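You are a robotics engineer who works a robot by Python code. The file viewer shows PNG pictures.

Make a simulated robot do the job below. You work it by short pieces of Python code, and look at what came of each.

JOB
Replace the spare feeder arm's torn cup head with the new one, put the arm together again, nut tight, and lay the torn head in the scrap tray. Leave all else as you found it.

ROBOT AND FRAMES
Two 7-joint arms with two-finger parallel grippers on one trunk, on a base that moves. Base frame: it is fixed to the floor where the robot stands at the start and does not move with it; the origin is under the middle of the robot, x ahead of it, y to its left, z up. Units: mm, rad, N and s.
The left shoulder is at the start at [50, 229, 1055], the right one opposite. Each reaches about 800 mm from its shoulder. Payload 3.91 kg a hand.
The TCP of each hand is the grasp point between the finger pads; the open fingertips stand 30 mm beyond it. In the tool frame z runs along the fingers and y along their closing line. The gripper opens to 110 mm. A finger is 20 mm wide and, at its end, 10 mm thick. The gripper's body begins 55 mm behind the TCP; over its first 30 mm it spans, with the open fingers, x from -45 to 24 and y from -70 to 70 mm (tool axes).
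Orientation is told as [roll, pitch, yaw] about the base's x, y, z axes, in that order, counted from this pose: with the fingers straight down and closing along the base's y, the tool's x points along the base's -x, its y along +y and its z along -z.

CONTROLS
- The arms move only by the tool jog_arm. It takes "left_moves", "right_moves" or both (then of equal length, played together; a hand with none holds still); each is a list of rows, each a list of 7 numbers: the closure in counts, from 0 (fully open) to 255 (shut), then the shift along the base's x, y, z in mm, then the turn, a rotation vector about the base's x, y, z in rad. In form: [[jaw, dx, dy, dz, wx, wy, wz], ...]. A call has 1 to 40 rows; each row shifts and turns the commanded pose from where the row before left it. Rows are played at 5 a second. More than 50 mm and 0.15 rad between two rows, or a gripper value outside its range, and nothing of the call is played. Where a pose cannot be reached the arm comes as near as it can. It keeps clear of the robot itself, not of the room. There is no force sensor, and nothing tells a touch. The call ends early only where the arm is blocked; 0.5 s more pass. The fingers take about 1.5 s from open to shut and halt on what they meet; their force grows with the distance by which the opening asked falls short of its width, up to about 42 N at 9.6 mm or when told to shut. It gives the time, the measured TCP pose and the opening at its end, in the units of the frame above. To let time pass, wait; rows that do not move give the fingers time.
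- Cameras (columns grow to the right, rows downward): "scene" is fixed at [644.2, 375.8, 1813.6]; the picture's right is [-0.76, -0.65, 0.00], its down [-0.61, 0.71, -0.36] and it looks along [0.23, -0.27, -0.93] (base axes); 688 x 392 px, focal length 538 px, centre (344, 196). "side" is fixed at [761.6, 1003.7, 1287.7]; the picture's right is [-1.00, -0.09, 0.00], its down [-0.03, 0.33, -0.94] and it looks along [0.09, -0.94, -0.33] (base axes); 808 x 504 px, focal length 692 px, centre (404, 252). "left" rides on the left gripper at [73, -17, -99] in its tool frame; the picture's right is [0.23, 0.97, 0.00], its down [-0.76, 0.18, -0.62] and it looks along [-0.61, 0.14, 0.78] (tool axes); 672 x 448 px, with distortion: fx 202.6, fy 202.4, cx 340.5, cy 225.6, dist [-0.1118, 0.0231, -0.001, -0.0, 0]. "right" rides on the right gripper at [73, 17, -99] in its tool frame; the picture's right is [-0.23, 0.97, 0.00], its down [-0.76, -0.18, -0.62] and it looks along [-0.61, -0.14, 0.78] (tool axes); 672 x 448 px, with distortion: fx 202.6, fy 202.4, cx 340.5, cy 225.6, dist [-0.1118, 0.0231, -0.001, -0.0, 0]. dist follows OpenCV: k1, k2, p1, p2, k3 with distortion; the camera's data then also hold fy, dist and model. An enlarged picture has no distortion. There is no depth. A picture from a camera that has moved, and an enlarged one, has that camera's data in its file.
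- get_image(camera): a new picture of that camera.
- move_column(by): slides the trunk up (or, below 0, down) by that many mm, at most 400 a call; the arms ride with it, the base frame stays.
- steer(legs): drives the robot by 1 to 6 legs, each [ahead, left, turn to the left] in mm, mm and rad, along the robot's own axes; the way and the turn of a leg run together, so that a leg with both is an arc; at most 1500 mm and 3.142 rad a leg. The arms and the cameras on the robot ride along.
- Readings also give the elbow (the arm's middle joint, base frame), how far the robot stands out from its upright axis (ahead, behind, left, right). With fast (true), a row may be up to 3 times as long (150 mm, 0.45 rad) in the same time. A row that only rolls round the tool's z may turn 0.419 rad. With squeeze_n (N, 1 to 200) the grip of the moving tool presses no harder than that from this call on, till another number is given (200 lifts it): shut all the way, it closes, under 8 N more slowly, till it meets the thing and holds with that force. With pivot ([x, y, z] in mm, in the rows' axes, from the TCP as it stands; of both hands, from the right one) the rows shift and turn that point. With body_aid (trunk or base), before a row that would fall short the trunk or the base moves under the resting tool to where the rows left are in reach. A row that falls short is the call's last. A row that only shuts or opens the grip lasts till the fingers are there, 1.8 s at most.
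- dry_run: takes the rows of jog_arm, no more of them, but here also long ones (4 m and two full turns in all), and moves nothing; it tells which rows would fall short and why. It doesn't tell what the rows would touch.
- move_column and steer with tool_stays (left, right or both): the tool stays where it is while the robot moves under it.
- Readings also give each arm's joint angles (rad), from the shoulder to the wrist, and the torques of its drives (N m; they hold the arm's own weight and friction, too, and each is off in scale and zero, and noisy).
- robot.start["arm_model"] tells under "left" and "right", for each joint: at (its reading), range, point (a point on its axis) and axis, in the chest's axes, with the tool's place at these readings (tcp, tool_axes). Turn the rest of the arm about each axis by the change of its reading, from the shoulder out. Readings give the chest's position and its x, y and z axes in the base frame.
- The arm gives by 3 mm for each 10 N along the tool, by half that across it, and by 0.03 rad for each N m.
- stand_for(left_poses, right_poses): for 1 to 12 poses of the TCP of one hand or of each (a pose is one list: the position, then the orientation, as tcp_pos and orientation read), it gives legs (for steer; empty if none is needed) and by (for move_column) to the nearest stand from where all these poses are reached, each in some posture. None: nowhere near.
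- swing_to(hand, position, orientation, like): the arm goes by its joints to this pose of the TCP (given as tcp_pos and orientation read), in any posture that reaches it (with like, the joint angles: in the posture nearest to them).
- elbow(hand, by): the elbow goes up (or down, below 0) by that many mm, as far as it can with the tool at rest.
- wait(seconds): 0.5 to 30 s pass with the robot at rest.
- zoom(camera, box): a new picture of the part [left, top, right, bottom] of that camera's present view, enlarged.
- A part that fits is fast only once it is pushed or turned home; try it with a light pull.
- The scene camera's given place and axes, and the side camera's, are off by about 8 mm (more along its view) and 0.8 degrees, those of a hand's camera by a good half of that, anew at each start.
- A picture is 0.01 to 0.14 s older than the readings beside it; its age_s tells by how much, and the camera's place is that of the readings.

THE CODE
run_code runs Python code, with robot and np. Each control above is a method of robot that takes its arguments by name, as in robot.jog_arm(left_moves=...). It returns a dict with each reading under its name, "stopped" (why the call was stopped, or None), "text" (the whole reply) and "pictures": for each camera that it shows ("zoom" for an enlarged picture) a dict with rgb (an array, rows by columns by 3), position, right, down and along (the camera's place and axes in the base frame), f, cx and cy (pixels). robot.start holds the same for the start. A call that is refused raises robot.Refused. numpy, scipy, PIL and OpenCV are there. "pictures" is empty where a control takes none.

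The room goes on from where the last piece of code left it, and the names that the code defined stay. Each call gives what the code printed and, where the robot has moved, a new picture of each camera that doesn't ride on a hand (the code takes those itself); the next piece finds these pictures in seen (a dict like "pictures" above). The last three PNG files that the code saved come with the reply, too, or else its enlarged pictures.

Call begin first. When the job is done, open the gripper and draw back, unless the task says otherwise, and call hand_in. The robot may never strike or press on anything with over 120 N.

Request:
begin()

```text
The code runs in /workdir/runs/start0.
time: 0.0
left_tcp_pos: [373.0, 184.1, 1008.0]
left_orientation: [-0.001, 0.001, -0.001]
left_finger_gap: 110.2
left_joint angles: [1.576, 0.794, -1.079, 2.028, -1.333, 2.011, -1.852]
left_joint torques: [11.59, -0.4, 5.71, -1.15, -0.01, 0.0, -0.07]
left_elbow: [279.1, 440.1, 1066.2]
right_tcp_pos: [329.6, -123.7, 1095.4]
right_orientation: [0.003, 0.0, -0.001]
right_finger_gap: 110.3
right_joint angles: [1.897, 0.6, -1.14, 1.941, -1.051, 2.011, -1.621]
right_joint torques: [14.62, -0.28, 6.01, -1.97, -0.02, 0.08, 0.17]
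right_elbow: [300.2, -389.0, 1148.1]
trunk travel left (down, up): [-275.0, 228.0]
robot x, y, heading: [-0.6, -1.3, -0.0]
stands out: [419.0, 295.0, 507.0, 457.0]
chest position: [-0.6, -0.1, 1055.7]
chest axes: [[1.0, 0.0, 0.0], [0.0, 1.0, 0.0], [0.0, 0.0, 1.0]]
at 0 s; pictures: scene, side
```

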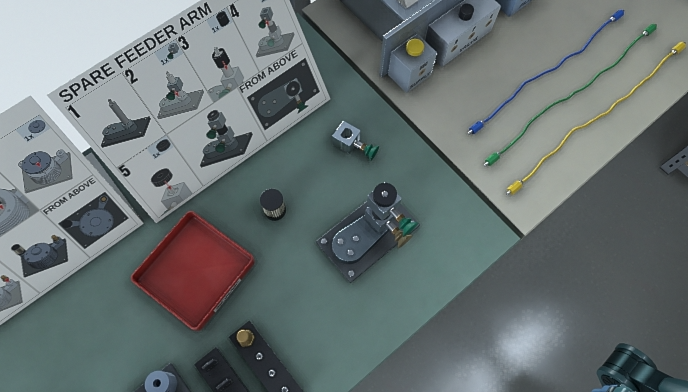

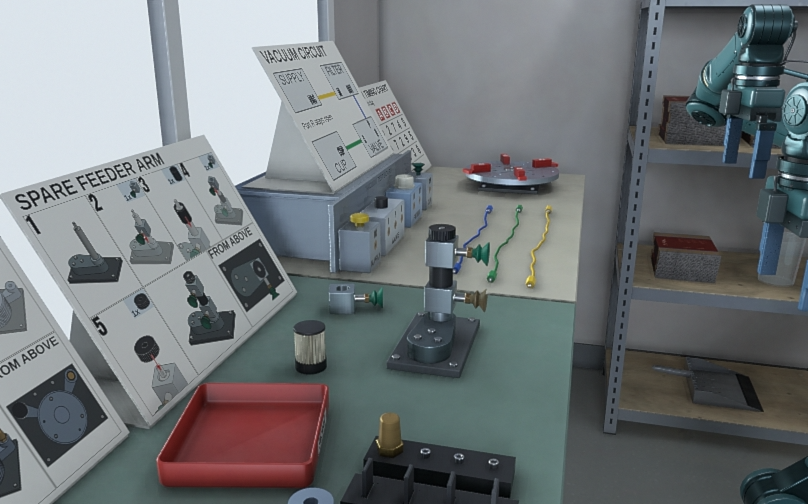

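```python
from PIL import Image
def save(p,name): Image.fromarray(np.asarray(p['rgb']).astype(np.uint8)).save(name)
r=robot.zoom(camera='scene',box=[40,0,340,230]); save(r['pictures']['zoom'],'a.png')
r=robot.zoom(camera='side',box=[0,130,310,440]); save(r['pictures']['zoom'],'b.png')
r=robot.zoom(camera='side',box=[310,210,520,390]); save(r['pictures']['zoom'],'c.png')
print(r.keys(), r['pictures']['zoom'].keys())
print(robot.start['arm_model'])
```

```text
dict_keys(['stopped', 'text', '2.80 times; it has an f, cx and cy of its own', 'pictures']) dict_keys(['position', 'right', 'down', 'along', 'f', 'cx', 'cy', 'age_s', 'rgb'])
{'left': {'at': [1.57586, 0.7936, -1.07809, 2.02825, -1.33291, 2.00992, -1.85267], 'range': [[-1.15192, 2.96706], [-0.40143, 2.56563], [-2.56563, 2.56563], [0.03491, 2.51327], [-2.86234, 2.86234], [-2.00713, 2.00713], [-3.00197, 3.00197]], 'point': [[50.0, 164.6, 0.0], [50.0, 229.0, 0.0], [115.2, 295.3, 0.3], [279.9, 437.6, 10.6], [322.2, 361.5, 55.8], [373.5, 184.2, 142.6], [373.5, 184.2, 87.6]], 'axis': [[0.0, -1.0, 0.0], [-0.0051, 0.0, 1.0], [-0.7012, -0.7129, -0.0035], [0.3417, -0.3317, -0.8793], [-0.2516, 0.8692, -0.4257], [0.9605, 0.2782, 0.0003], [-0.0004, 0.0005, 1.0]], 'slides': [False, False, False, False, False, False, False], 'tcp': [373.6, 184.1, -47.4], 'tool_axes': [[-1.0, -0.0001, -0.0004], [-0.0001, 1.0, -0.0005], [0.0004, -0.0005, -1.0]]}, 'right': {'at': [1.8977, 0.60004, -1.1397, 1.94011, -1.05069, 2.00992, -1.62089], 'range': [[-1.15192, 2.96706], [-0.40143, 2.56563], [-2.56563, 2.56563], [0.03491, 2.51327], [-2.86234, 2.86234], [-2.00713, 2.00713], [-3.00197, 3.00197]], 'point': [[50.0, -164.6, 0.0], [50.0, -229.0, 0.0], [122.7, -281.5, 24.6], [299.3, -389.1, 93.4], [320.8, -307.5, 143.4], [330.2, -123.3, 230.5], [330.2, -123.1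, 175.5]], 'axis': [[0.0, -1.0, 0.0], [0.3211, 0.0, -0.947], [0.7816, -0.5647, 0.265], [-0.5152, -0.3449, 0.7846], [0.0458, 0.9031, 0.4271], [-0.9987, 0.0507, -0.0002], [0.0003, 0.002, -1.0]], 'slides': [False, False, False, False, False, False, False], 'tcp': [330.2, -122.9, 40.5], 'tool_axes': [[-1.0, 0.0006, -0.0003], [0.0006, 1.0, 0.002], [0.0003, 0.002, -1.0]]}}
at 0 s; pictures: a.png, b.png, c.png
```

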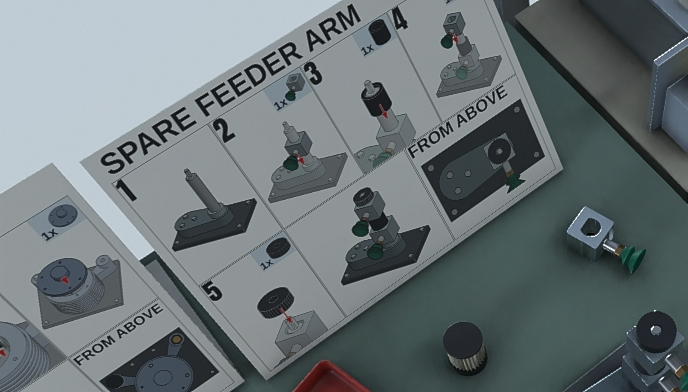

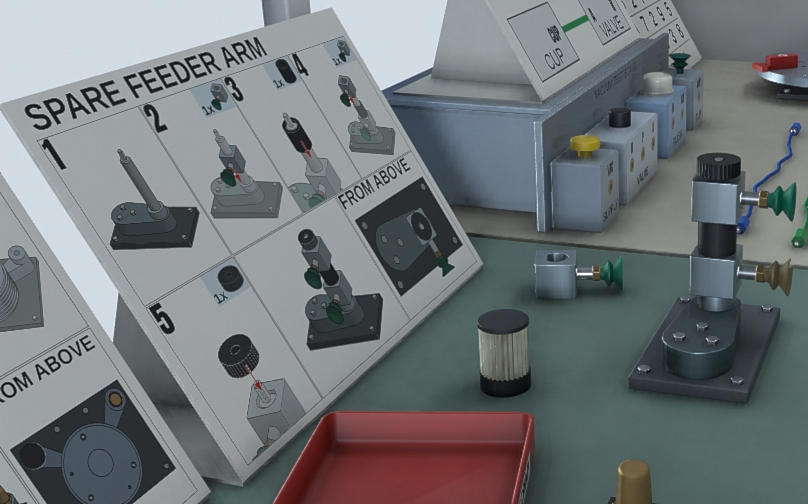

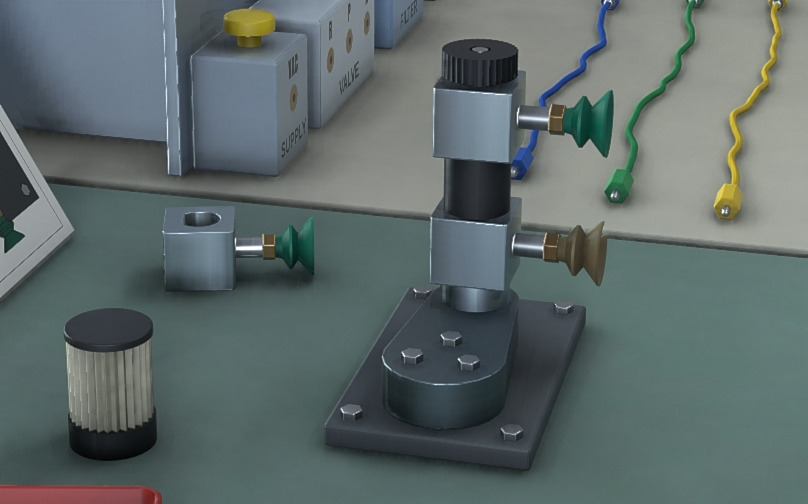

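```python
r=robot.zoom(camera='side',box=[20,190,190,300]); save(r['pictures']['zoom'],'a.png')
r=robot.zoom(camera='side',box=[165,225,305,355]); save(r['pictures']['zoom'],'b.png')
r=robot.zoom(camera='scene',box=[300,110,440,290]); save(r['pictures']['zoom'],'c.png')
```

```text
at 0 s; pictures: a.png, b.png, c.png
```

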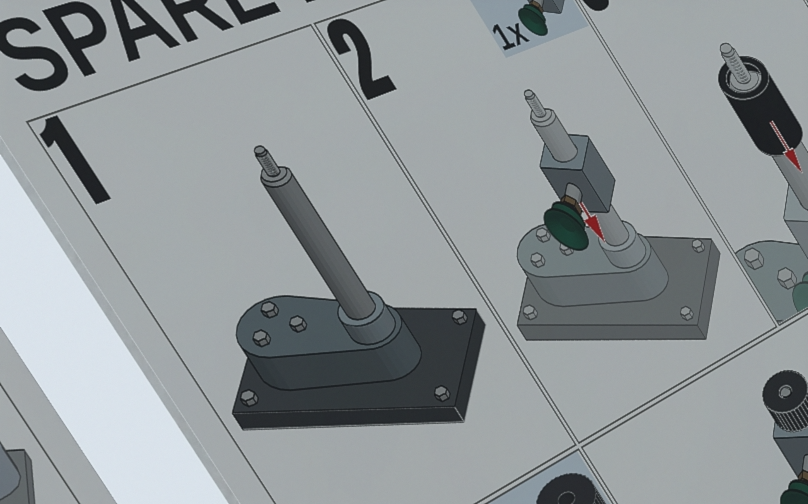

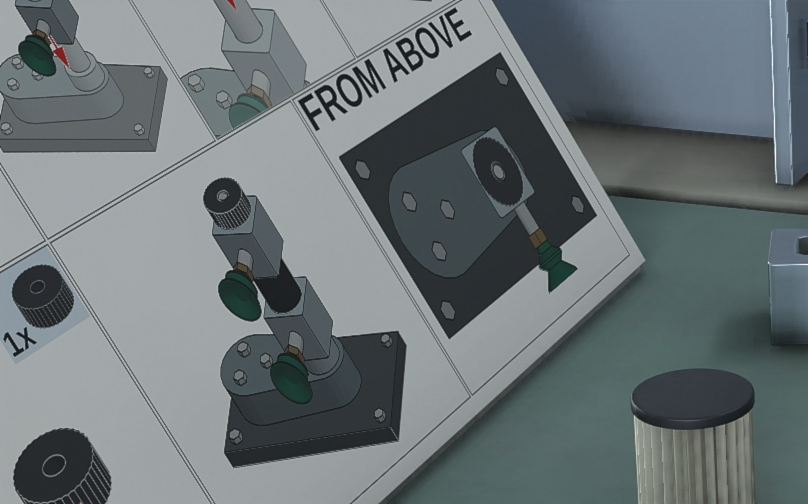

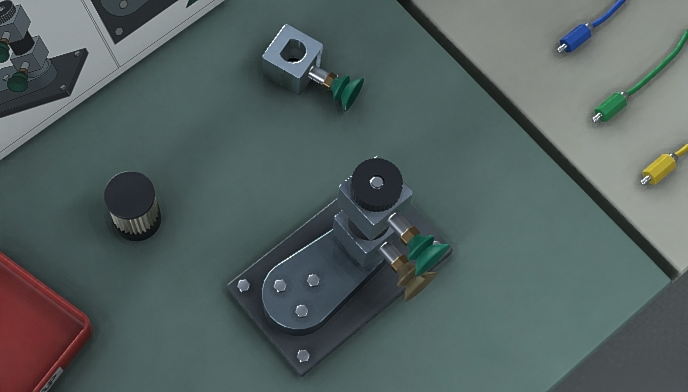

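```python
r=robot.get_image(camera='left'); save(r['pictures']['left'],'a.png'); print({k:v for k,v in r['pictures']['left'].items() if k!='rgb'})
r=robot.get_image(camera='right'); save(r['pictures']['right'],'b.png')
r=robot.zoom(camera='scene',box=[315,170,435,290]); save(r['pictures']['zoom'],'c.png')
print({k:v for k,v in r['pictures']['zoom'].items() if k!='rgb'})
```

```text
{'position': array([ 300.2,  166.6, 1106. ]), 'right': array([-2.271e-01,  9.739e-01, -5.000e-04]), 'down': array([0.7613, 0.1778, 0.6235]), 'along': array([ 0.6073,  0.1412, -0.7819]), 'f': 202.6, 'cx': 340.5, 'cy': 225.6, 'fy': 202.4, 'dist': array([-0.1118,  0.0231, -0.001 , -0.    ,  0.    ]), 'model': 'radial', 'age_s': 0.038}
{'position': array([ 644.2,  375.8, 1813.6]), 'right': array([-0.7593, -0.6508,  0.    ]), 'down': array([-0.6077,  0.709 , -0.3576]), 'along': array([ 0.2328, -0.2716, -0.9339]), 'f': 1759.1, 'cx': 242.7, 'cy': 84.9, 'age_s': 0.032}
at 0 s; pictures: a.png, b.png, c.png
```

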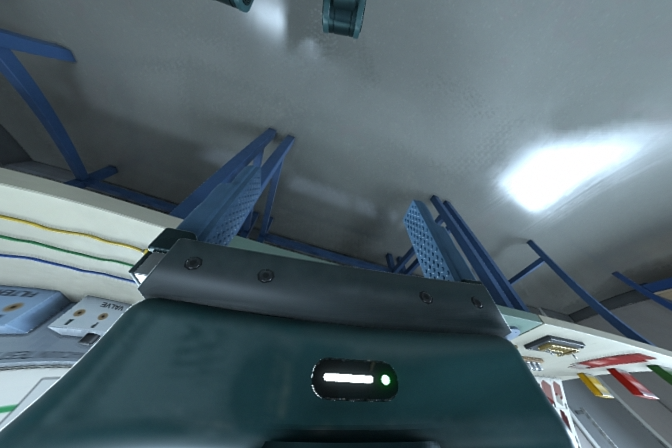

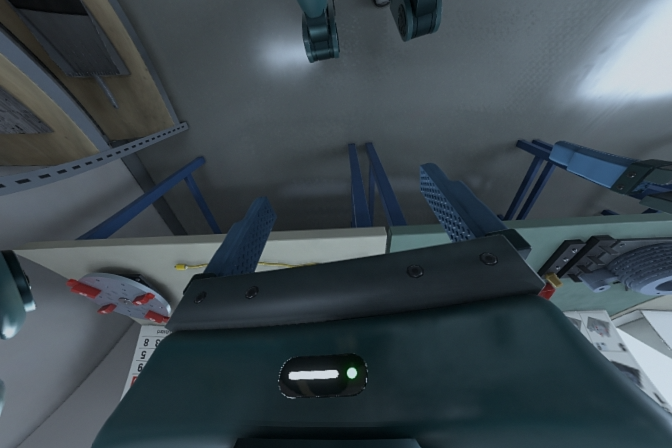

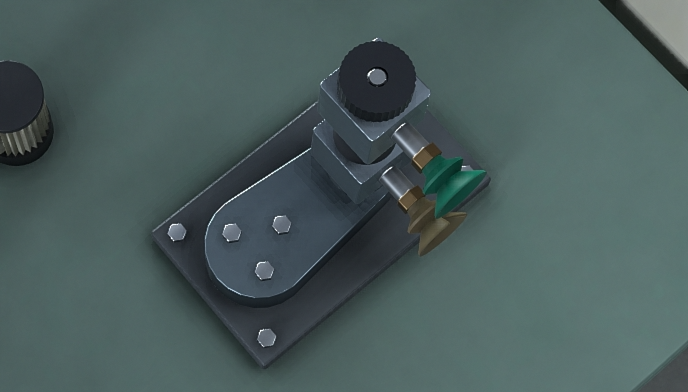

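```python
import cv2
Z={}
def zoom(cam,box,name):
    r=robot.zoom(camera=cam,box=box); p=r['pictures']['zoom']; save(p,name+'.png'); Z[name]=p; return p
def ray(p,u,v):
    if p.get('dist') is not None and 'dist' in p:
        K=np.array([[p['f'],0,p['cx']],[0,p['fy'],p['cy']],[0,0,1]])
        xy=cv2.undistortPointsIter(np.array([[[u,v]]],float),K,np.array(p['dist'],float),None,None,(3,100,1e-9))[0,0]
    else: xy=((u-p['cx'])/p['f'],(v-p['cy'])/p['f'])
    d=np.array(p['along'])+xy[0]*np.array(p['right'])+xy[1]*np.array(p['down'])
    return np.array(p['position'],float),d/np.linalg.norm(d)
def tri(*obs):
    A=np.zeros((3,3));b=np.zeros(3);R=[]
    for p,u,v in obs:
        o,d=ray(p,u,v);M=np.eye(3)-np.outer(d,d);A+=M;b+=M@o;R.append((o,M))
    x=np.linalg.solve(A,b);return x,[round(float(np.linalg.norm(M@(x-o))),2) for o,M in R]
def onz(p,u,v,z):
    o,d=ray(p,u,v);return o+d*(z-o[2])/d[2]
def proj(p,X):
    X=np.atleast_2d(X)-np.array(p['position']);c=np.stack([X@np.array(p['right']),X@np.array(p['down']),X@np.array(p['along'])],1)
    if 'dist' in p:
        K=np.array([[p['f'],0,p['cx']],[0,p['fy'],p['cy']],[0,0,1]])
        return cv2.projectPoints(c,np.zeros(3),np.zeros(3),K,np.array(p['dist'],float))[0][:,0]
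    return np.stack([p['cx']+p['f']*c[:,0]/c[:,2],p['cy']+p['f']*c[:,1]/c[:,2]],1)
np.set_printoptions(precision=2,suppress=True)
zoom('scene',[320,110,390,170],'s1');zoom('side',[315,265,395,325],'s2');zoom('side',[380,215,500,385],'s3')
```

```text
at 0 s; pictures: s1.png, s2.png, s3.png
```

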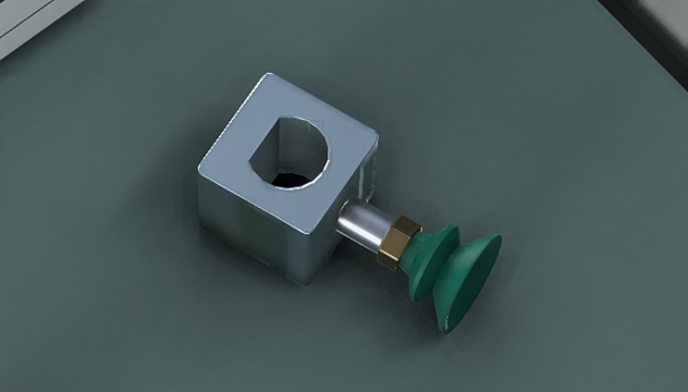

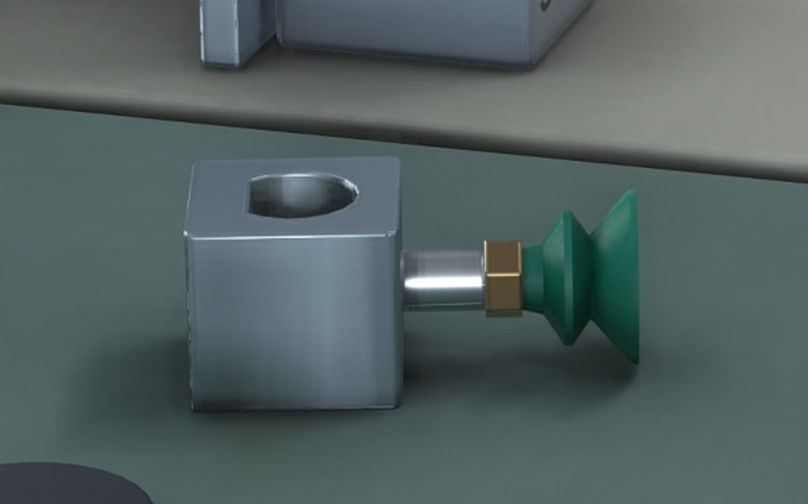

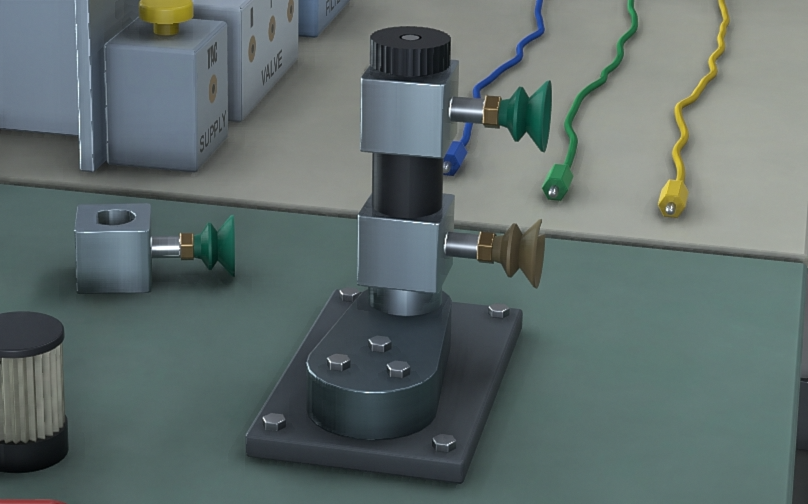

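```python
s4=zoom('scene',[315,170,435,290],'s4')
s1,s2,s3=Z['s1'],Z['s2'],Z['s3']
print('stud top',tri((s4,377,76),(s3,411,37)))
print('bolts',tri((s4,176,231),(s3,274,419)),tri((s4,266,337),(s3,444,440)),tri((s4,466,170),(s3,498,309)))
print('bolts2',tri((s4,231,232),(s3,338,359)),tri((s4,264,270),(s3,398,367)),tri((s4,281,224),(s3,379,341)))
print('new head corners')
for a,b in [((198,169),(185,236)),((308,234),(400,233)),((379,135),(400,156)),((268,72),(192,160))]:
    print(tri((s1,*a),(s2,*b)))
print('bottom',tri((s1,307,284),(s2,400,406)),tri((s1,200,222),(s2,192,410)))
```

```text
stud top (array([ 795.76,   95.47, 1008.77]), [2.02, 2.02])
bolts (array([850.79, 189.51, 858.26]), [2.65, 2.65]) (array([773.99, 202.78, 858.42]), [1.73, 1.73]) (array([750.52,  53.09, 853.47]), [1.69, 1.69])
bolts2 (array([822.91, 174.86, 881.76]), [2.09, 2.09]) (array([795.6 , 179.32, 881.16]), [1.82, 1.82]) (array([805.44, 153.31, 881.05]), [1.77, 1.77])
new head corners
(array([973.64,  21.95, 874.78]), [2.94, 2.94])
(array([934.43,  17.11, 874.93]), [3.22, 3.22])
(array([940.32, -22.06, 874.37]), [2.73, 2.73])
(array([979.64, -16.73, 874.21]), [2.62, 2.62])
bottom (array([935.05,  16.7 , 839.58]), [2.92, 2.92]) (array([973.61,  22.05, 839.61]), [2.99, 2.99])
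at 0 s; pictures: s4.png
```

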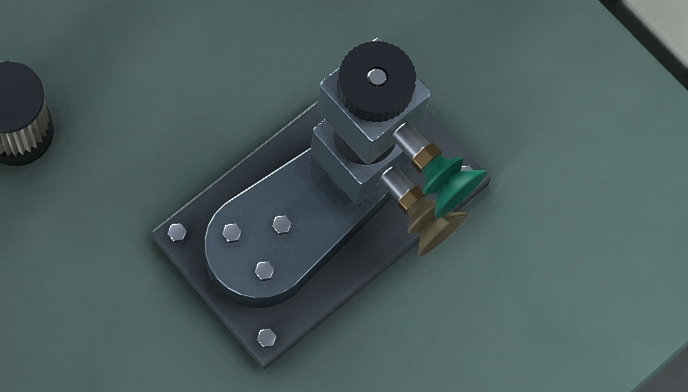

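```python
sc=robot.start['pictures']['scene']; sd=robot.start['pictures']['side']
print('edge',onz(sc,350,390,840),onz(sc,523,236,840),onz(sc,303,15,840))
print('tray',[tri((sc,*a),(sd,*b)) for a,b in [((192,210),(198,384)),((256,262),(329,385)),((198,329),(313,463)),((131,279),(157,459))]])
print('filter',tri((sc,272,199),(sd,310,327)))
print('board foot',onz(sc,158,222,840),onz(sc,330,99,840),'top',tri((sc,48,92),(sd,0,196)))
print('upper head corners',tri((s4,320,88),(s3,361,80)),tri((s4,371,141),(s3,444,85)),tri((s4,430,92),(s3,458,61)))
print('lower head corners',tri((s4,313,129),(s3,358,217)),tri((s4,362,179),(s3,439,224)))
print('cups',tri((s4,460,194),(s3,549,116)),tri((s4,443,233),(s3,541,253)))
def zat(p,u,v,xy):
    o,d=ray(p,u,v); t=((np.array(xy)-o[:2])@d[:2])/(d[:2]@d[:2]); return o+t*d
print(zat(s3,443,157,(779,118)),zat(s3,438,292,(779,118)),zat(s3,410,76,(795,112)),zat(s3,410,48,(795,112)))
print(robot.start['text'] if 'text' in robot.start else robot.start.keys())
```

```text
edge [649.16 354.34 840.  ] [578.58 -65.42 840.  ] [1236.31 -175.02  840.  ]
tray [(array([1073.35,  306.22,  871.62]), [1.5, 1.5]), (array([915.43, 300.58, 874.97]), [0.12, 0.12]), (array([905.21, 448.9 , 876.36]), [3.44, 3.44]), (array([1054.12,  464.6 ,  882.39]), [3.58, 3.58])]
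filter (array([963.1 , 199.62, 901.13]), [3.55, 3.55])
board foot [1120.91  362.92  840.  ] [1049.55  -52.38  840.  ] top (array([1262.86,  331.94, 1106.29]), [7.25, 7.25])
upper head corners (array([816.98, 113.39, 992.95]), [1.38, 1.38]) (array([779.42, 118.82, 993.58]), [1.85, 1.85]) (array([773.71,  79.24, 992.5 ]), [1.71, 1.71])
lower head corners (array([818.48, 112.26, 925.05]), [2.11, 2.11]) (array([780.63, 116.97, 924.89]), [2.3, 2.3])
cups (array([731.15, 106.1 , 975.78]), [1.83, 1.83]) (array([732.  , 107.28, 907.87]), [1.62, 1.62])
[777.27 117.97 958.11] [778.04 117.98 890.38] [793.32 111.94 994.79] [ 793.56  111.95 1008.19]
time: 0.0
left_tcp_pos: [373.0, 184.1, 1008.0]
left_orientation: [-0.001, 0.001, -0.001]
left_finger_gap: 110.2
left_joint angles: [1.576, 0.794, -1.079, 2.028, -1.333, 2.011, -1.852]
left_joint torques: [11.59, -0.4, 5.71, -1.15, -0.01, 0.0, -0.07]
left_elbow: [279.1, 440.1, 1066.2]
right_tcp_pos: [329.6, -123.7, 1095.4]
right_orientation: [0.003, 0.0, -0.001]
right_finger_gap: 110.3
right_joint angles: [1.897, 0.6, -1.14, 1.941, -1.051, 2.011, -1.621]
right_joint torques: [14.62, -0.28, 6.01, -1.97, -0.02, 0.08, 0.17]
right_elbow: [300.2, -389.0, 1148.1]
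trunk travel left (down, up): [-275.0, 228.0]
robot x, y, heading: [-0.6, -1.3, -0.0]
stands out: [419.0, 295.0, 507.0, 457.0]
chest position: [-0.6, -0.1, 1055.7]
chest axes: [[1.0, 0.0, 0.0], [0.0, 1.0, 0.0], [0.0, 0.0, 1.0]]
at 0 s; pictures: none, as the robot has not moved
```

```python
from scipy.spatial.transform import Rotation as Rot
R0=np.diag([-1.,1,-1])
def o2R(o): return Rot.from_euler('xyz',o).as_matrix()@R0
def R2o(R): return Rot.from_matrix(R@R0.T).as_euler('xyz')
r=robot.move_column(by=100)
r=robot.steer(legs=[[0,0,-0.162],[225,60,0]])
print(r['text']); S=r
```

```text
time: 4.5
left_tcp_pos: [625.3, 143.1, 1106.4]
left_orientation: [0.001, 0.0, -0.162]
left_finger_gap: 110.2
left_joint angles: [1.581, 0.794, -1.079, 2.026, -1.328, 2.011, -1.854]
left_joint torques: [12.4, -0.51, 5.82, -1.41, -0.03, 0.0, -0.02]
left_elbow: [574.9, 408.6, 1163.6]
right_tcp_pos: [534.7, -153.0, 1195.8]
right_orientation: [0.0, -0.001, -0.163]
right_finger_gap: 110.3
right_joint angles: [1.902, 0.6, -1.141, 1.936, -1.049, 2.011, -1.623]
right_joint torques: [14.84, 0.08, 6.1, -2.06, 0.02, 0.07, 0.13]
right_elbow: [461.9, -411.1, 1247.6]
trunk travel left (down, up): [-373.0, 130.0]
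robot x, y, heading: [234.1, 21.2, -0.167]
stands out: [419.0, 295.0, 507.0, 457.0]
chest position: [227.6, 22.8, 1154.9]
chest axes: [[0.9868, -0.1619, -0.0003], [0.1619, 0.9868, 0.0], [0.0003, 0.0, 1.0]]
at 4 s; pictures: scene, side
```

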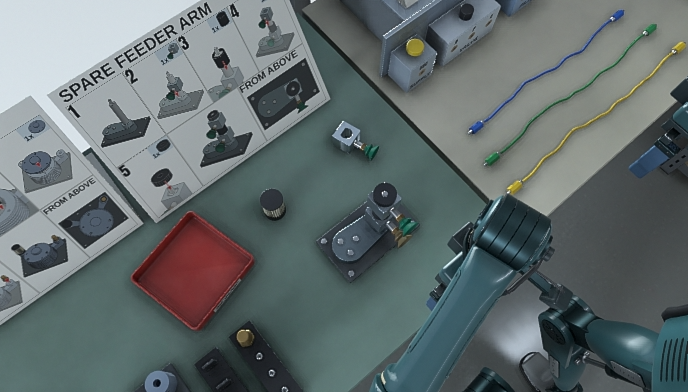

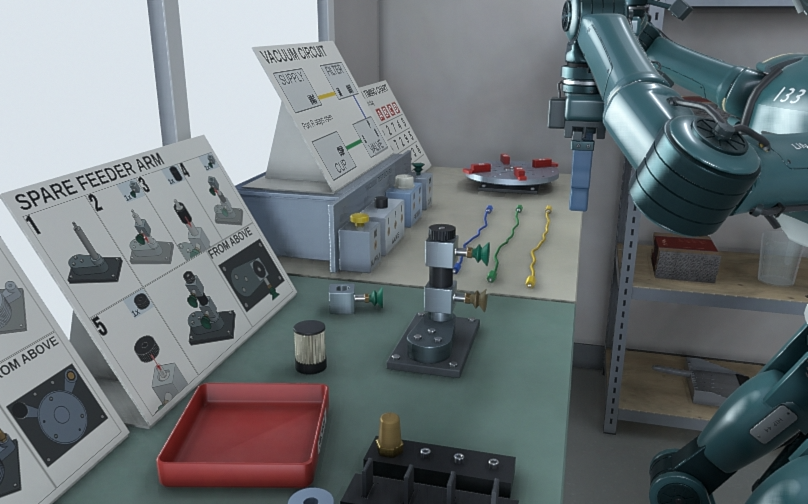

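```python
JAW={'left':0,'right':0}
def pose(h): return np.array(S[h+'_tcp_pos'],float), o2R(S[h+'_orientation'])
def RT(psi,tau):
    z=np.array([np.sin(tau)*np.cos(psi),np.sin(tau)*np.sin(psi),-np.cos(tau)]);x=np.array([np.cos(tau)*np.cos(psi),np.cos(tau)*np.sin(psi),np.sin(tau)])
    return np.stack([x,np.cross(z,x),z],1)
def rows(d,w,jaw,step=25,astep=0.12):
    d=np.array(d,float);w=np.array(w,float)
    n=max(1,int(np.ceil(np.linalg.norm(d)/step)),int(np.ceil(np.linalg.norm(w)/astep)))
    return [[jaw,*(d/n).tolist(),*(w/n).tolist()] for _ in range(n)]
def play(h,rw,**k):
    global S
    for i in range(0,len(rw),40):
        r=robot.jog_arm(**{h+'_moves':rw[i:i+40]},**k); S=r
        if r['stopped']: print('STOPPED',r['stopped'], r['text']); raise RuntimeError('stopped')
    return r
def rel(h,d=(0,0,0),w=(0,0,0),step=25,astep=0.12,**k): return play(h,rows(d,w,JAW[h],step,astep),**k)
def goto(h,p,R=None,step=25,astep=0.12,**k):
    p0,Rc=pose(h); w=np.zeros(3) if R is None else Rot.from_matrix(R@Rc.T).as_rotvec()
    return rel(h,np.array(p)-p0,w,step,astep,**k)
def st(h='left'):
    print('t',S['time'],h,np.array(S[h+'_tcp_pos']),np.round(S[h+'_orientation'],3).tolist(),'gap',S[h+'_finger_gap'],'q',np.array(S[h+'_joint angles']),'tq',np.array(S[h+'_joint torques']))
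def grip(h,c,**k):
    JAW[h]=c; return play(h,[[c,0,0,0,0,0,0]],**k)
def gapc(g): return int(round(255*(1-g/110.)))
def img(cam,name):
    p=robot.get_image(camera=cam)['pictures'][cam]; save(p,name+'.png'); Z[name]=p; return p
PSI=np.radians(-9.3)
eu=np.array([np.cos(PSI),np.sin(PSI),0]);ev=np.array([-np.sin(PSI),np.cos(PSI),0]);ez=np.array([0,0,1.])
def P(p,R): return [*map(float,p),*map(float,R2o(R))]
T=np.radians(45)
poses=[P([796,95,1025],RT(PSI+np.pi,0)),P([783,97,926],RT(PSI,T)),P([783,97,1060],RT(PSI,T)),P([944,-2,876],RT(0.136,T)),P([960,380,900],RT(PSI,T))]
print(robot.stand_for(left_poses=poses)['text'])
zoom('side',[520,0,680,220],'a')
```

```text
legs: [[75.0, 0.0, 0.0]]
by: -100.0
at 4 s; pictures: scene, side, a.png
```

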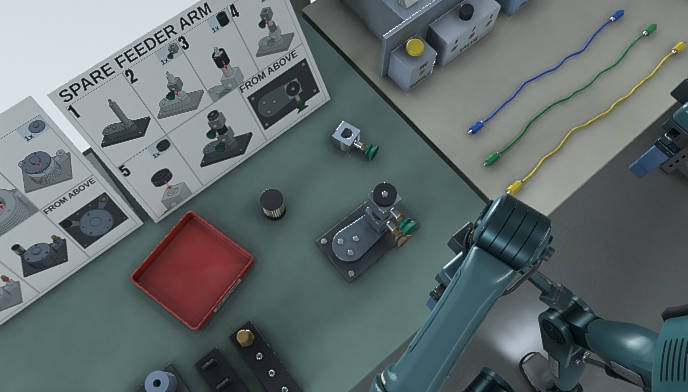

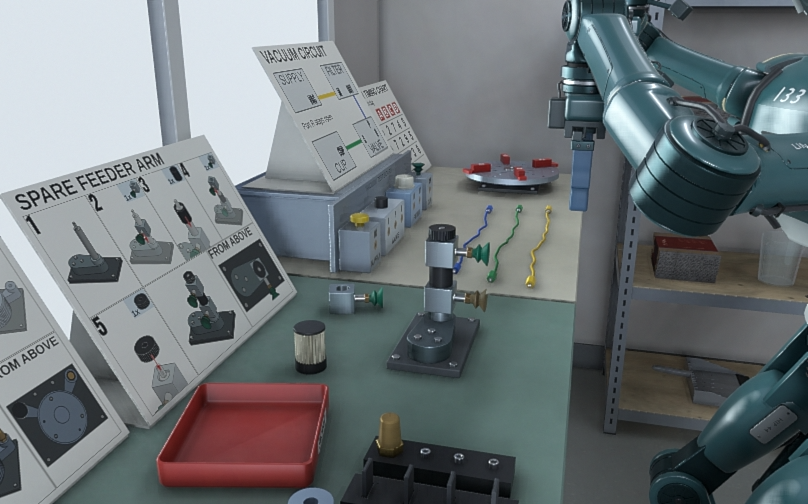

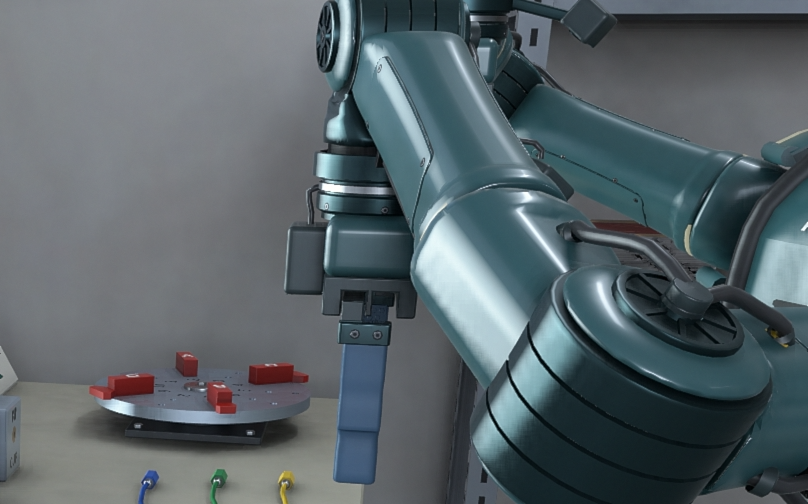

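```python
img('left','a');img('right','b')
for i,p in enumerate(poses): print(i,robot.stand_for(left_poses=[p])['text'].replace('\n',' '))
```

```text
0 legs: [[75.0, 0.0, 0.0]] by: 0.0
1 legs: [] by: 0.0
2 legs: [] by: 0.0
3 legs: [[75.0, -75.0, 0.0]] by: 0.0
4 legs: [[75.0, 0.0, 0.0]] by: 0.0
at 4 s; pictures: scene, side, a.png, b.png
```

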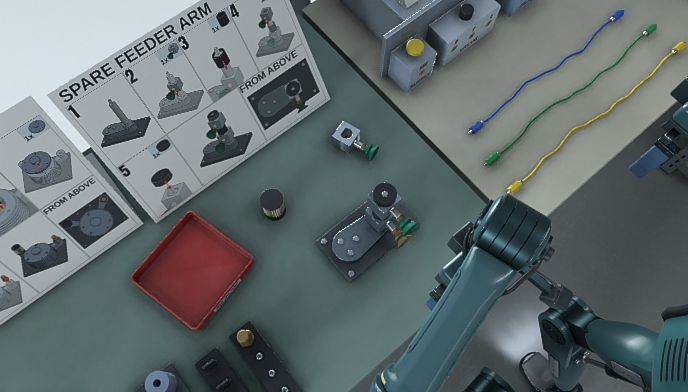

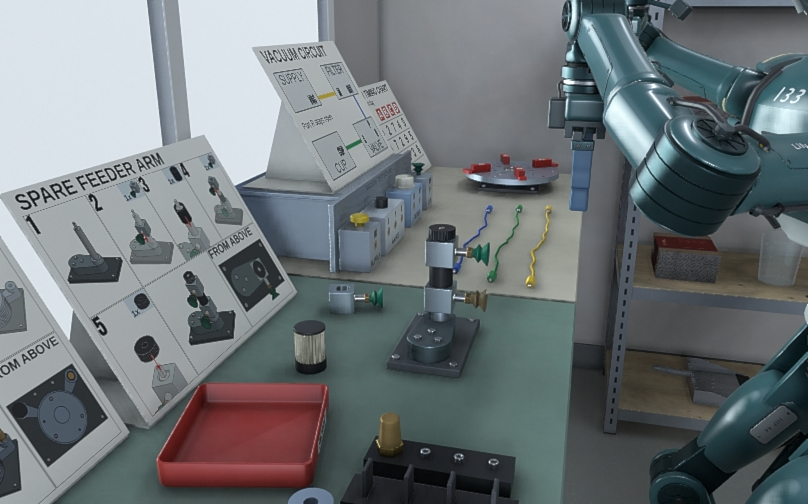

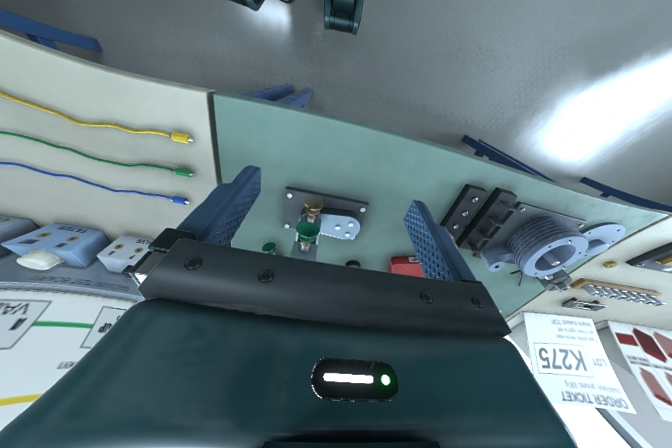

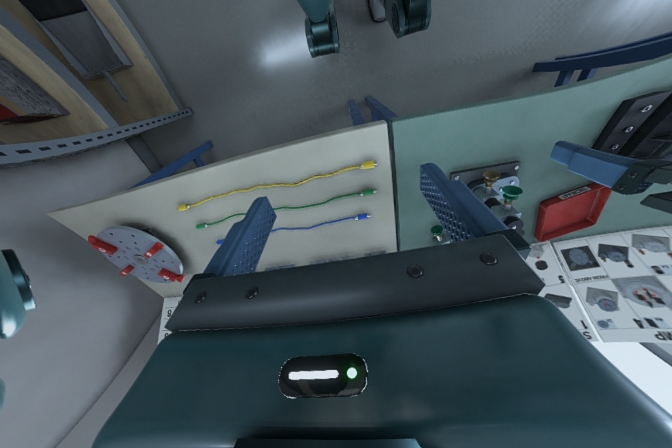

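```python
def uv(X): X=np.array(X); return np.array([X@eu,X@ev,X[2]])
b=Z['b']
print('feet',uv(onz(b,352,101,0)),uv(onz(b,369,97,0)))
print('wheel',uv(onz(b,323,56,70)),uv(onz(b,323,56,0)),uv(onz(Z['a'],343,33,70)))
print('knee',uv(onz(b,412,36,500)), uv(onz(b,412,36,600)))
print('robot',uv([234,21,0]))
```

```text
feet [621.62 -10.15   0.  ] [622.21  86.95   0.  ]
wheel [ 383.06 -108.19   70.  ] [ 377.68 -111.71    0.  ] [367.05 200.49  70.  ]
knee [424.03 192.34 500.  ] [430.73 162.27 600.  ]
robot [227.53  58.54   0.  ]
at 4 s; pictures: none, as the robot has not moved
```

```python
S=robot.steer(legs=[[95,-30,0]]); print(S['text'])
for i,p in enumerate(poses): print(i,robot.stand_for(left_poses=[p])['text'].replace('\n',' '))
print(robot.stand_for(left_poses=poses)['text'])
```

```text
time: 5.9
left_tcp_pos: [715.1, 101.2, 1107.4]
left_orientation: [0.001, 0.0, -0.16]
left_finger_gap: 110.2
left_joint angles: [1.583, 0.794, -1.079, 2.026, -1.328, 2.011, -1.854]
left_joint torques: [12.03, -0.26, 5.77, -1.4, -0.03, 0.01, -0.02]
left_elbow: [666.9, 366.1, 1163.8]
right_tcp_pos: [623.3, -197.1, 1195.6]
right_orientation: [0.003, 0.0, -0.161]
right_finger_gap: 110.3
right_joint angles: [1.902, 0.6, -1.141, 1.936, -1.049, 2.011, -1.623]
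right_joint torques: [14.32, -0.26, 6.21, -2.41, 0.03, 0.05, 0.16]
right_elbow: [549.6, -453.1, 1246.1]
trunk travel left (down, up): [-373.0, 130.0]
robot x, y, heading: [318.0, -25.1, -0.161]
stands out: [419.0, 295.0, 506.0, 457.0]
chest position: [316.2, -23.6, 1153.2]
chest axes: [[0.9871, -0.16, -0.0004], [0.16, 0.9871, 0.0001], [0.0004, -0.0002, 1.0]]
0 legs: [] by: 0.0
1 legs: [] by: 0.0
2 legs: [] by: 0.0
3 legs: [] by: 0.0
4 legs: [] by: 0.0
legs: []
by: 0.0
at 6 s; pictures: scene, side
```

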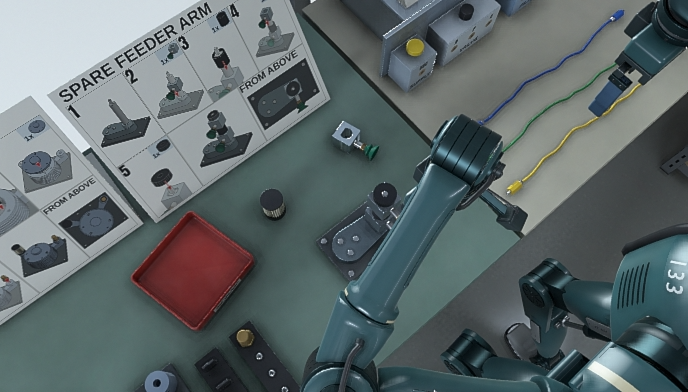

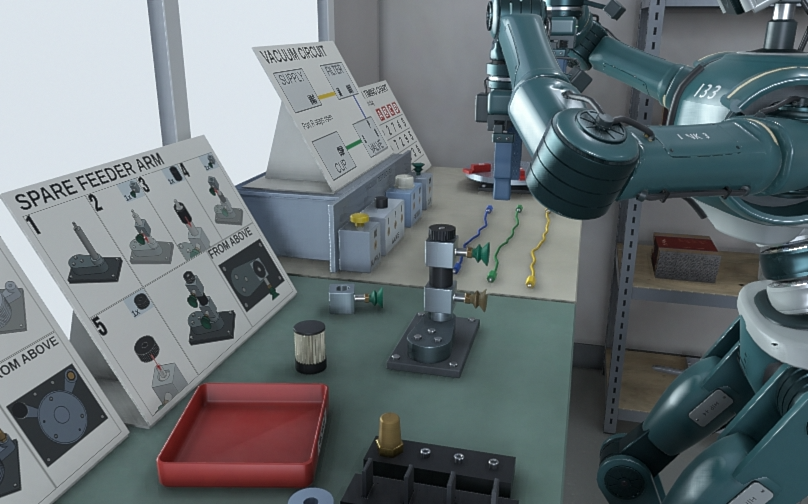

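```python
JAW['left']=gapc(60)
goto('left',[796,95,1075],RT(PSI+np.pi,0)); st()
img('left','a'); zoom('side',[380,130,500,300],'b'); zoom('left',[260,130,420,260],'c')
```

```text
t 7.2 left [ 796.3   94.9 1075.3] [0.001, 0.002, -0.16] gap 60.3 q [ 1.72  0.76 -1.42  1.75 -1.41  1.81 -2.12] tq [12.88 -0.62  6.53 -0.69 -0.13 -0.16  0.01]
at 7 s; pictures: scene, side, a.png, b.png, c.png
```

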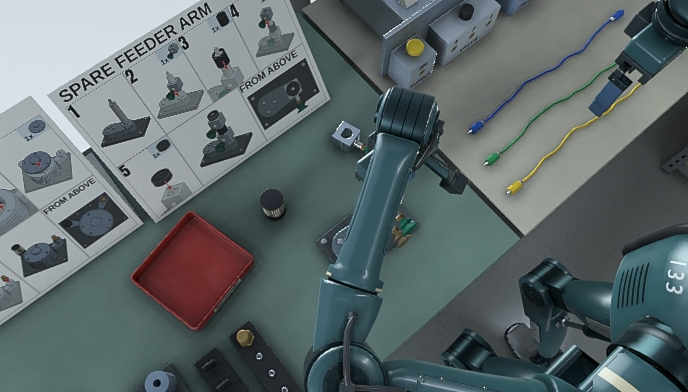

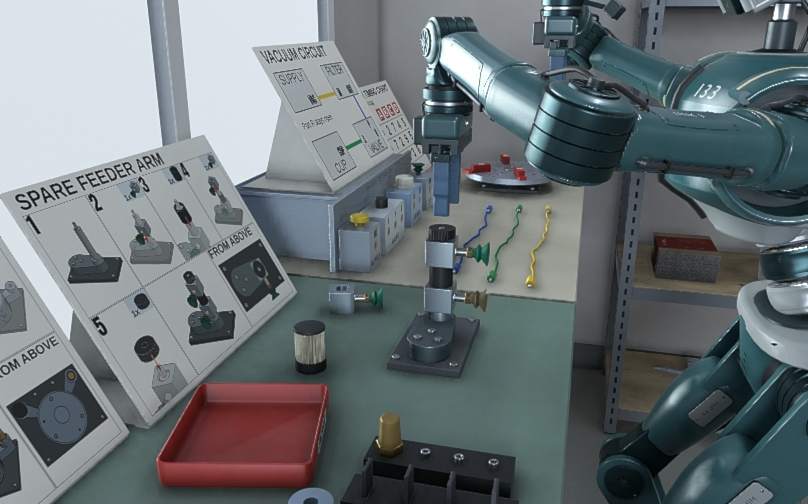

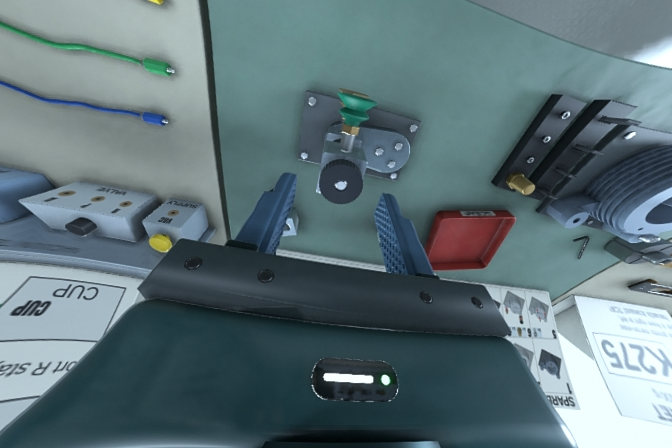

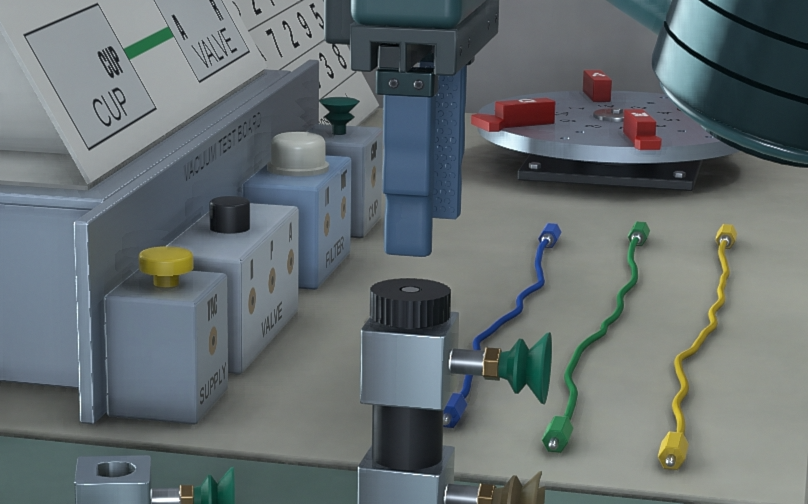

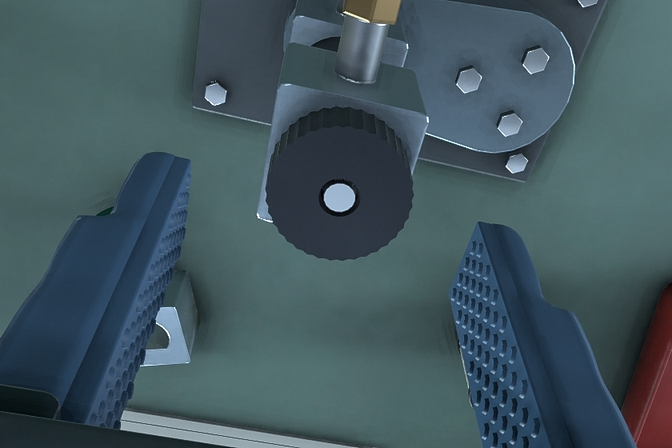

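```python
CAL=[]
def snap(cam,X,half=35):
    # zoom around the projected point X
    p=robot.get_image(camera=cam)['pictures'][cam]
    u,v=proj(p,X)[0]
    H,W=p['rgb'].shape[:2]; hw=half*W/H
    u=min(max(u,hw),W-hw); v=min(max(v,half),H-half)
    q=robot.zoom(camera=cam,box=[int(u-hw),int(v-half),int(u+hw),int(v+half)])['pictures']['zoom']
    if cam in('left','right'): q['tcp']=pose(cam)
    return q
STUD=np.array([796,95,1009.])
for k in range(4):
    if k: rel('left',w=[0,0,np.pi/2],astep=0.3)
    robot.wait(seconds=0.5); S=robot.wait(seconds=0.5)
    st(); CAL.append(snap('left',[797,110,950],70))
def sheet(L,name,cols=2):
    ims=[np.asarray(p['rgb'] if isinstance(p,dict) else p) for p in L]
    h=max(i.shape[0] for i in ims);w=max(i.shape[1] for i in ims);n=(len(ims)+cols-1)//cols
    out=np.zeros((n*h,cols*w,3),np.uint8)
    for k,i in enumerate(ims): out[(k//cols)*h:(k//cols)*h+i.shape[0],(k%cols)*w:(k%cols)*w+i.shape[1]]=i
    Image.fromarray(out).save(name+'.png')
sheet(CAL,'a')
for p in CAL: print({k:v for k,v in p.items() if k not in('rgb','tcp')})
```

```text
t 8.2 left [ 796.    94.9 1075.1] [0.001, 0.0, -0.16] gap 60.3 q [ 1.72  0.76 -1.41  1.75 -1.41  1.81 -2.12] tq [13.84 -0.87  6.55 -1.3  -0.02  0.01 -0.1 ]
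t 10.9 left [ 796.7   94.5 1075.8] [0.003, -0.002, 1.41] gap 60.3 q [ 1.76  0.77 -1.47  1.75 -1.39  1.77 -0.56] tq [13.67 -1.6   6.53 -1.01  0.   -0.01  0.01]
t 13.4 left [ 796.3   92.6 1074.7] [-0.001, -0.006, 2.979] gap 60.3 q [ 1.85  0.76 -1.58  1.74 -1.33  1.72  0.99] tq [13.23 -2.31  6.55 -1.7  -0.05  0.02 -0.03]
t 16.2 left [ 796.    92.5 1074.9] [0.0, -0.002, -1.73] gap 60.3 q [ 1.93  0.76 -1.68  1.75 -1.29  1.66  2.56] tq [12.72 -1.57  6.45 -1.68  0.    0.   -0.05]
{'position': array([ 720.9,   88.2, 1175.2]), 'right': array([-0.07,  1.  ,  0.  ]), 'down': array([0.78, 0.05, 0.62]), 'along': array([ 0.62,  0.04, -0.78]), 'f': 591.3, 'cx': 287.4, 'cy': 452.5, 'age_s': 0.019}
{'position': array([ 800.5,   19.5, 1173.3]), 'right': array([-1.  , -0.07,  0.  ]), 'down': array([-0.05,  0.78,  0.62]), 'along': array([-0.04,  0.62, -0.78]), 'f': 601.0, 'cx': 347.7, 'cy': 418.6, 'age_s': 0.042}
{'position': array([ 870.8,   98.6, 1175. ]), 'right': array([ 0.06, -1.  , -0.  ]), 'down': array([-0.78, -0.05,  0.63]), 'along': array([-0.63, -0.04, -0.78]), 'f': 587.6, 'cx': 384.4, 'cy': 467.2, 'age_s': 0.015}
{'position': array([ 791. ,  168.7, 1174.2]), 'right': array([1.  , 0.07, 0.  ]), 'down': array([ 0.05, -0.78,  0.62]), 'along': array([ 0.04, -0.62, -0.78]), 'f': 582.0, 'cx': 331.0, 'cy': 501.6, 'age_s': 0.021}
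at 16 s; pictures: scene, side, a.png
```

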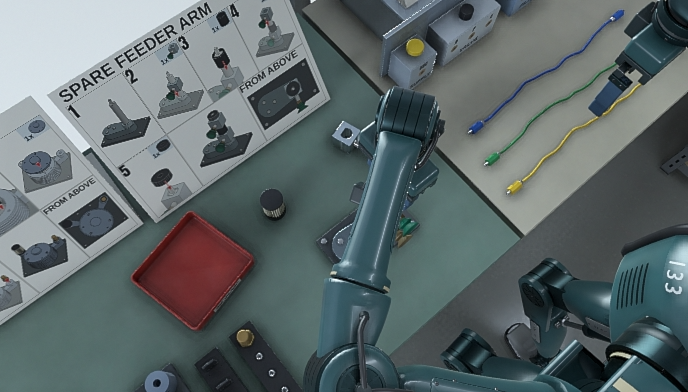

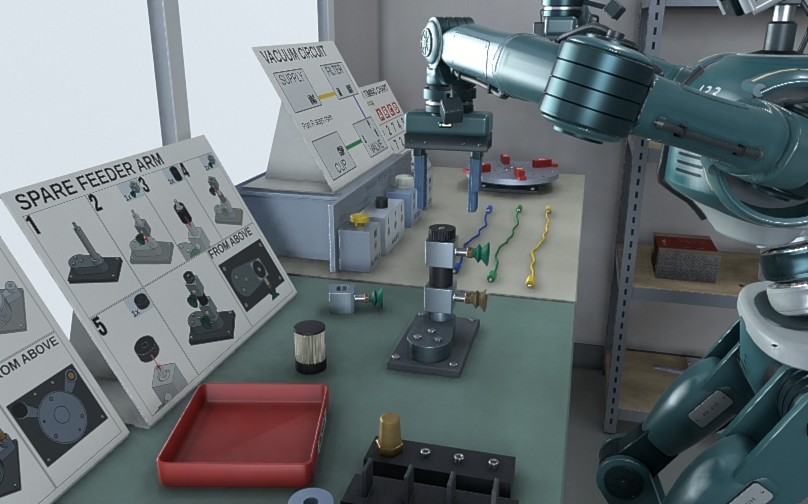

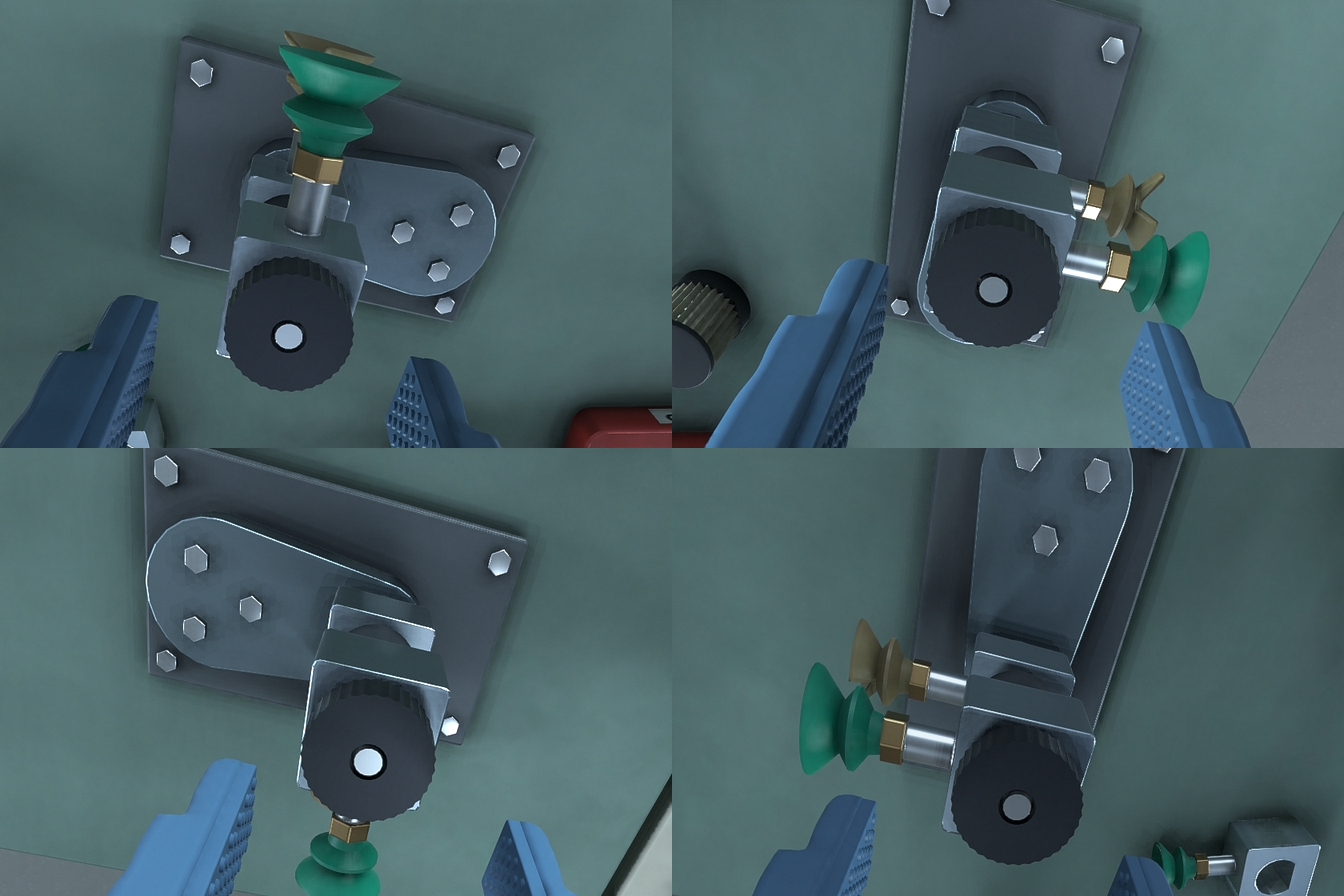

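```python
from scipy.optimize import least_squares
pts0={'stud':[796,95,1009],'b_nr':[750.5,53,855],'b_nl':[774,203,855],'b_fl':[851,190,855],'b_fr':[827,40,855],'c1':[805.4,153.3,881],'c2':[795.6,179.3,881],'c3':[823,175,881]}
OBS=[(CAL[0],{'stud':(288.5,336),'b_nr':(201,73),'b_nl':(509,156),'b_fl':(445,306),'b_fr':(180,244),'c1':(402,232.5),'c2':(462,215),'c3':(439,271.5)}),
(CAL[1],{'stud':(993.5-672,289),'b_nr':(1112.5-672,50.5),'b_fl':(900-672,307)}),
(CAL[2],{'stud':(368.5,761.5-448),'b_fl':(165,471-448),'b_fr':(499.5,563-448),'b_nr':(449.5,726.5-448),'b_nl':(166,661-448),'c1':(250,609-448),'c2':(193.5,629-448),'c3':(195,559-448)}),
(CAL[3],{'stud':(1017-672,807-448),'c1':(1045-672,541-448),'c3':(1097.5-672,476.5-448)})]
def corr(p,c):
    # c: rotvec (camera axes) and shift (camera axes)
    q=dict(p); Rc=np.stack([p['right'],p['down'],p['along']],1).astype(float)
    U,_,Vt=np.linalg.svd(Rc); Rc=U@Vt
    Rn=Rc@Rot.from_rotvec(c[:3]).as_matrix()
    q['right'],q['down'],q['along']=Rn.T; q['position']=np.array(p['position'])+Rc@np.array(c[3:6]); return q
def bundle(OBS,pts0):
    names=list(pts0)
    def res(x):
        c=x[:6];X=x[6:6+3*len(names)].reshape(-1,3);E=x[6+3*len(names):].reshape(-1,6);out=[]
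        for k,(p,o) in enumerate(OBS):
            q=corr(corr(p,c),E[k])
            for n,uvv in o.items(): out+=list((proj(q,X[names.index(n)])[0]-uvv)/(0.7*p['f']/590))
        out+=list(c[:3]/0.008)+list(c[3:]/3)+list((E[:,:3]/0.002).ravel())+list((E[:,3:]/0.5).ravel())
        return np.array(out)
    s=least_squares(res,np.r_[np.zeros(6),np.array([pts0[n] for n in names],float).ravel(),np.zeros(6*len(OBS))])
    cov=np.linalg.inv(s.jac.T@s.jac); sd_=np.sqrt(np.diag(cov))
    print('cost',s.cost,'c',np.round(s.x[:3],4).tolist(),s.x[3:6],'sd',np.round(sd_[:3],4).tolist(),sd_[3:6])
    X={n:s.x[6+3*i:9+3*i] for i,n in enumerate(names)}
    for i,n in enumerate(names): print(n,X[n],sd_[6+3*i:9+3*i])
    return s.x[:6],X
CL,PTS=bundle(OBS,pts0)
```

```text
cost 7.406482787739178 c [-0.0031, 0.0003, -0.001] [ 1.7   0.06 -0.07] sd [0.0061, 0.005, 0.0062] [0.68 3.   3.  ]
stud [ 801.06   96.66 1020.03] [0.39 0.36 7.3 ]
b_nr [755.34  55.2  869.64] [ 1.97  1.89 14.99]
b_nl [778.56 199.87 868.35] [ 1.25  5.07 15.12]
b_fl [854.98 187.16 869.44] [ 2.93  4.53 15.23]
b_fr [831.24  42.52 868.67] [ 1.76  2.5  15.04]
c1 [810.04 151.41 892.07] [ 0.9   2.7  13.69]
c2 [800.21 177.39 891.87] [ 0.82  3.91 13.72]
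c3 [827.44 172.7  892.55] [ 1.64  3.7  13.7 ]
at 16 s; pictures: none, as the robot has not moved
```

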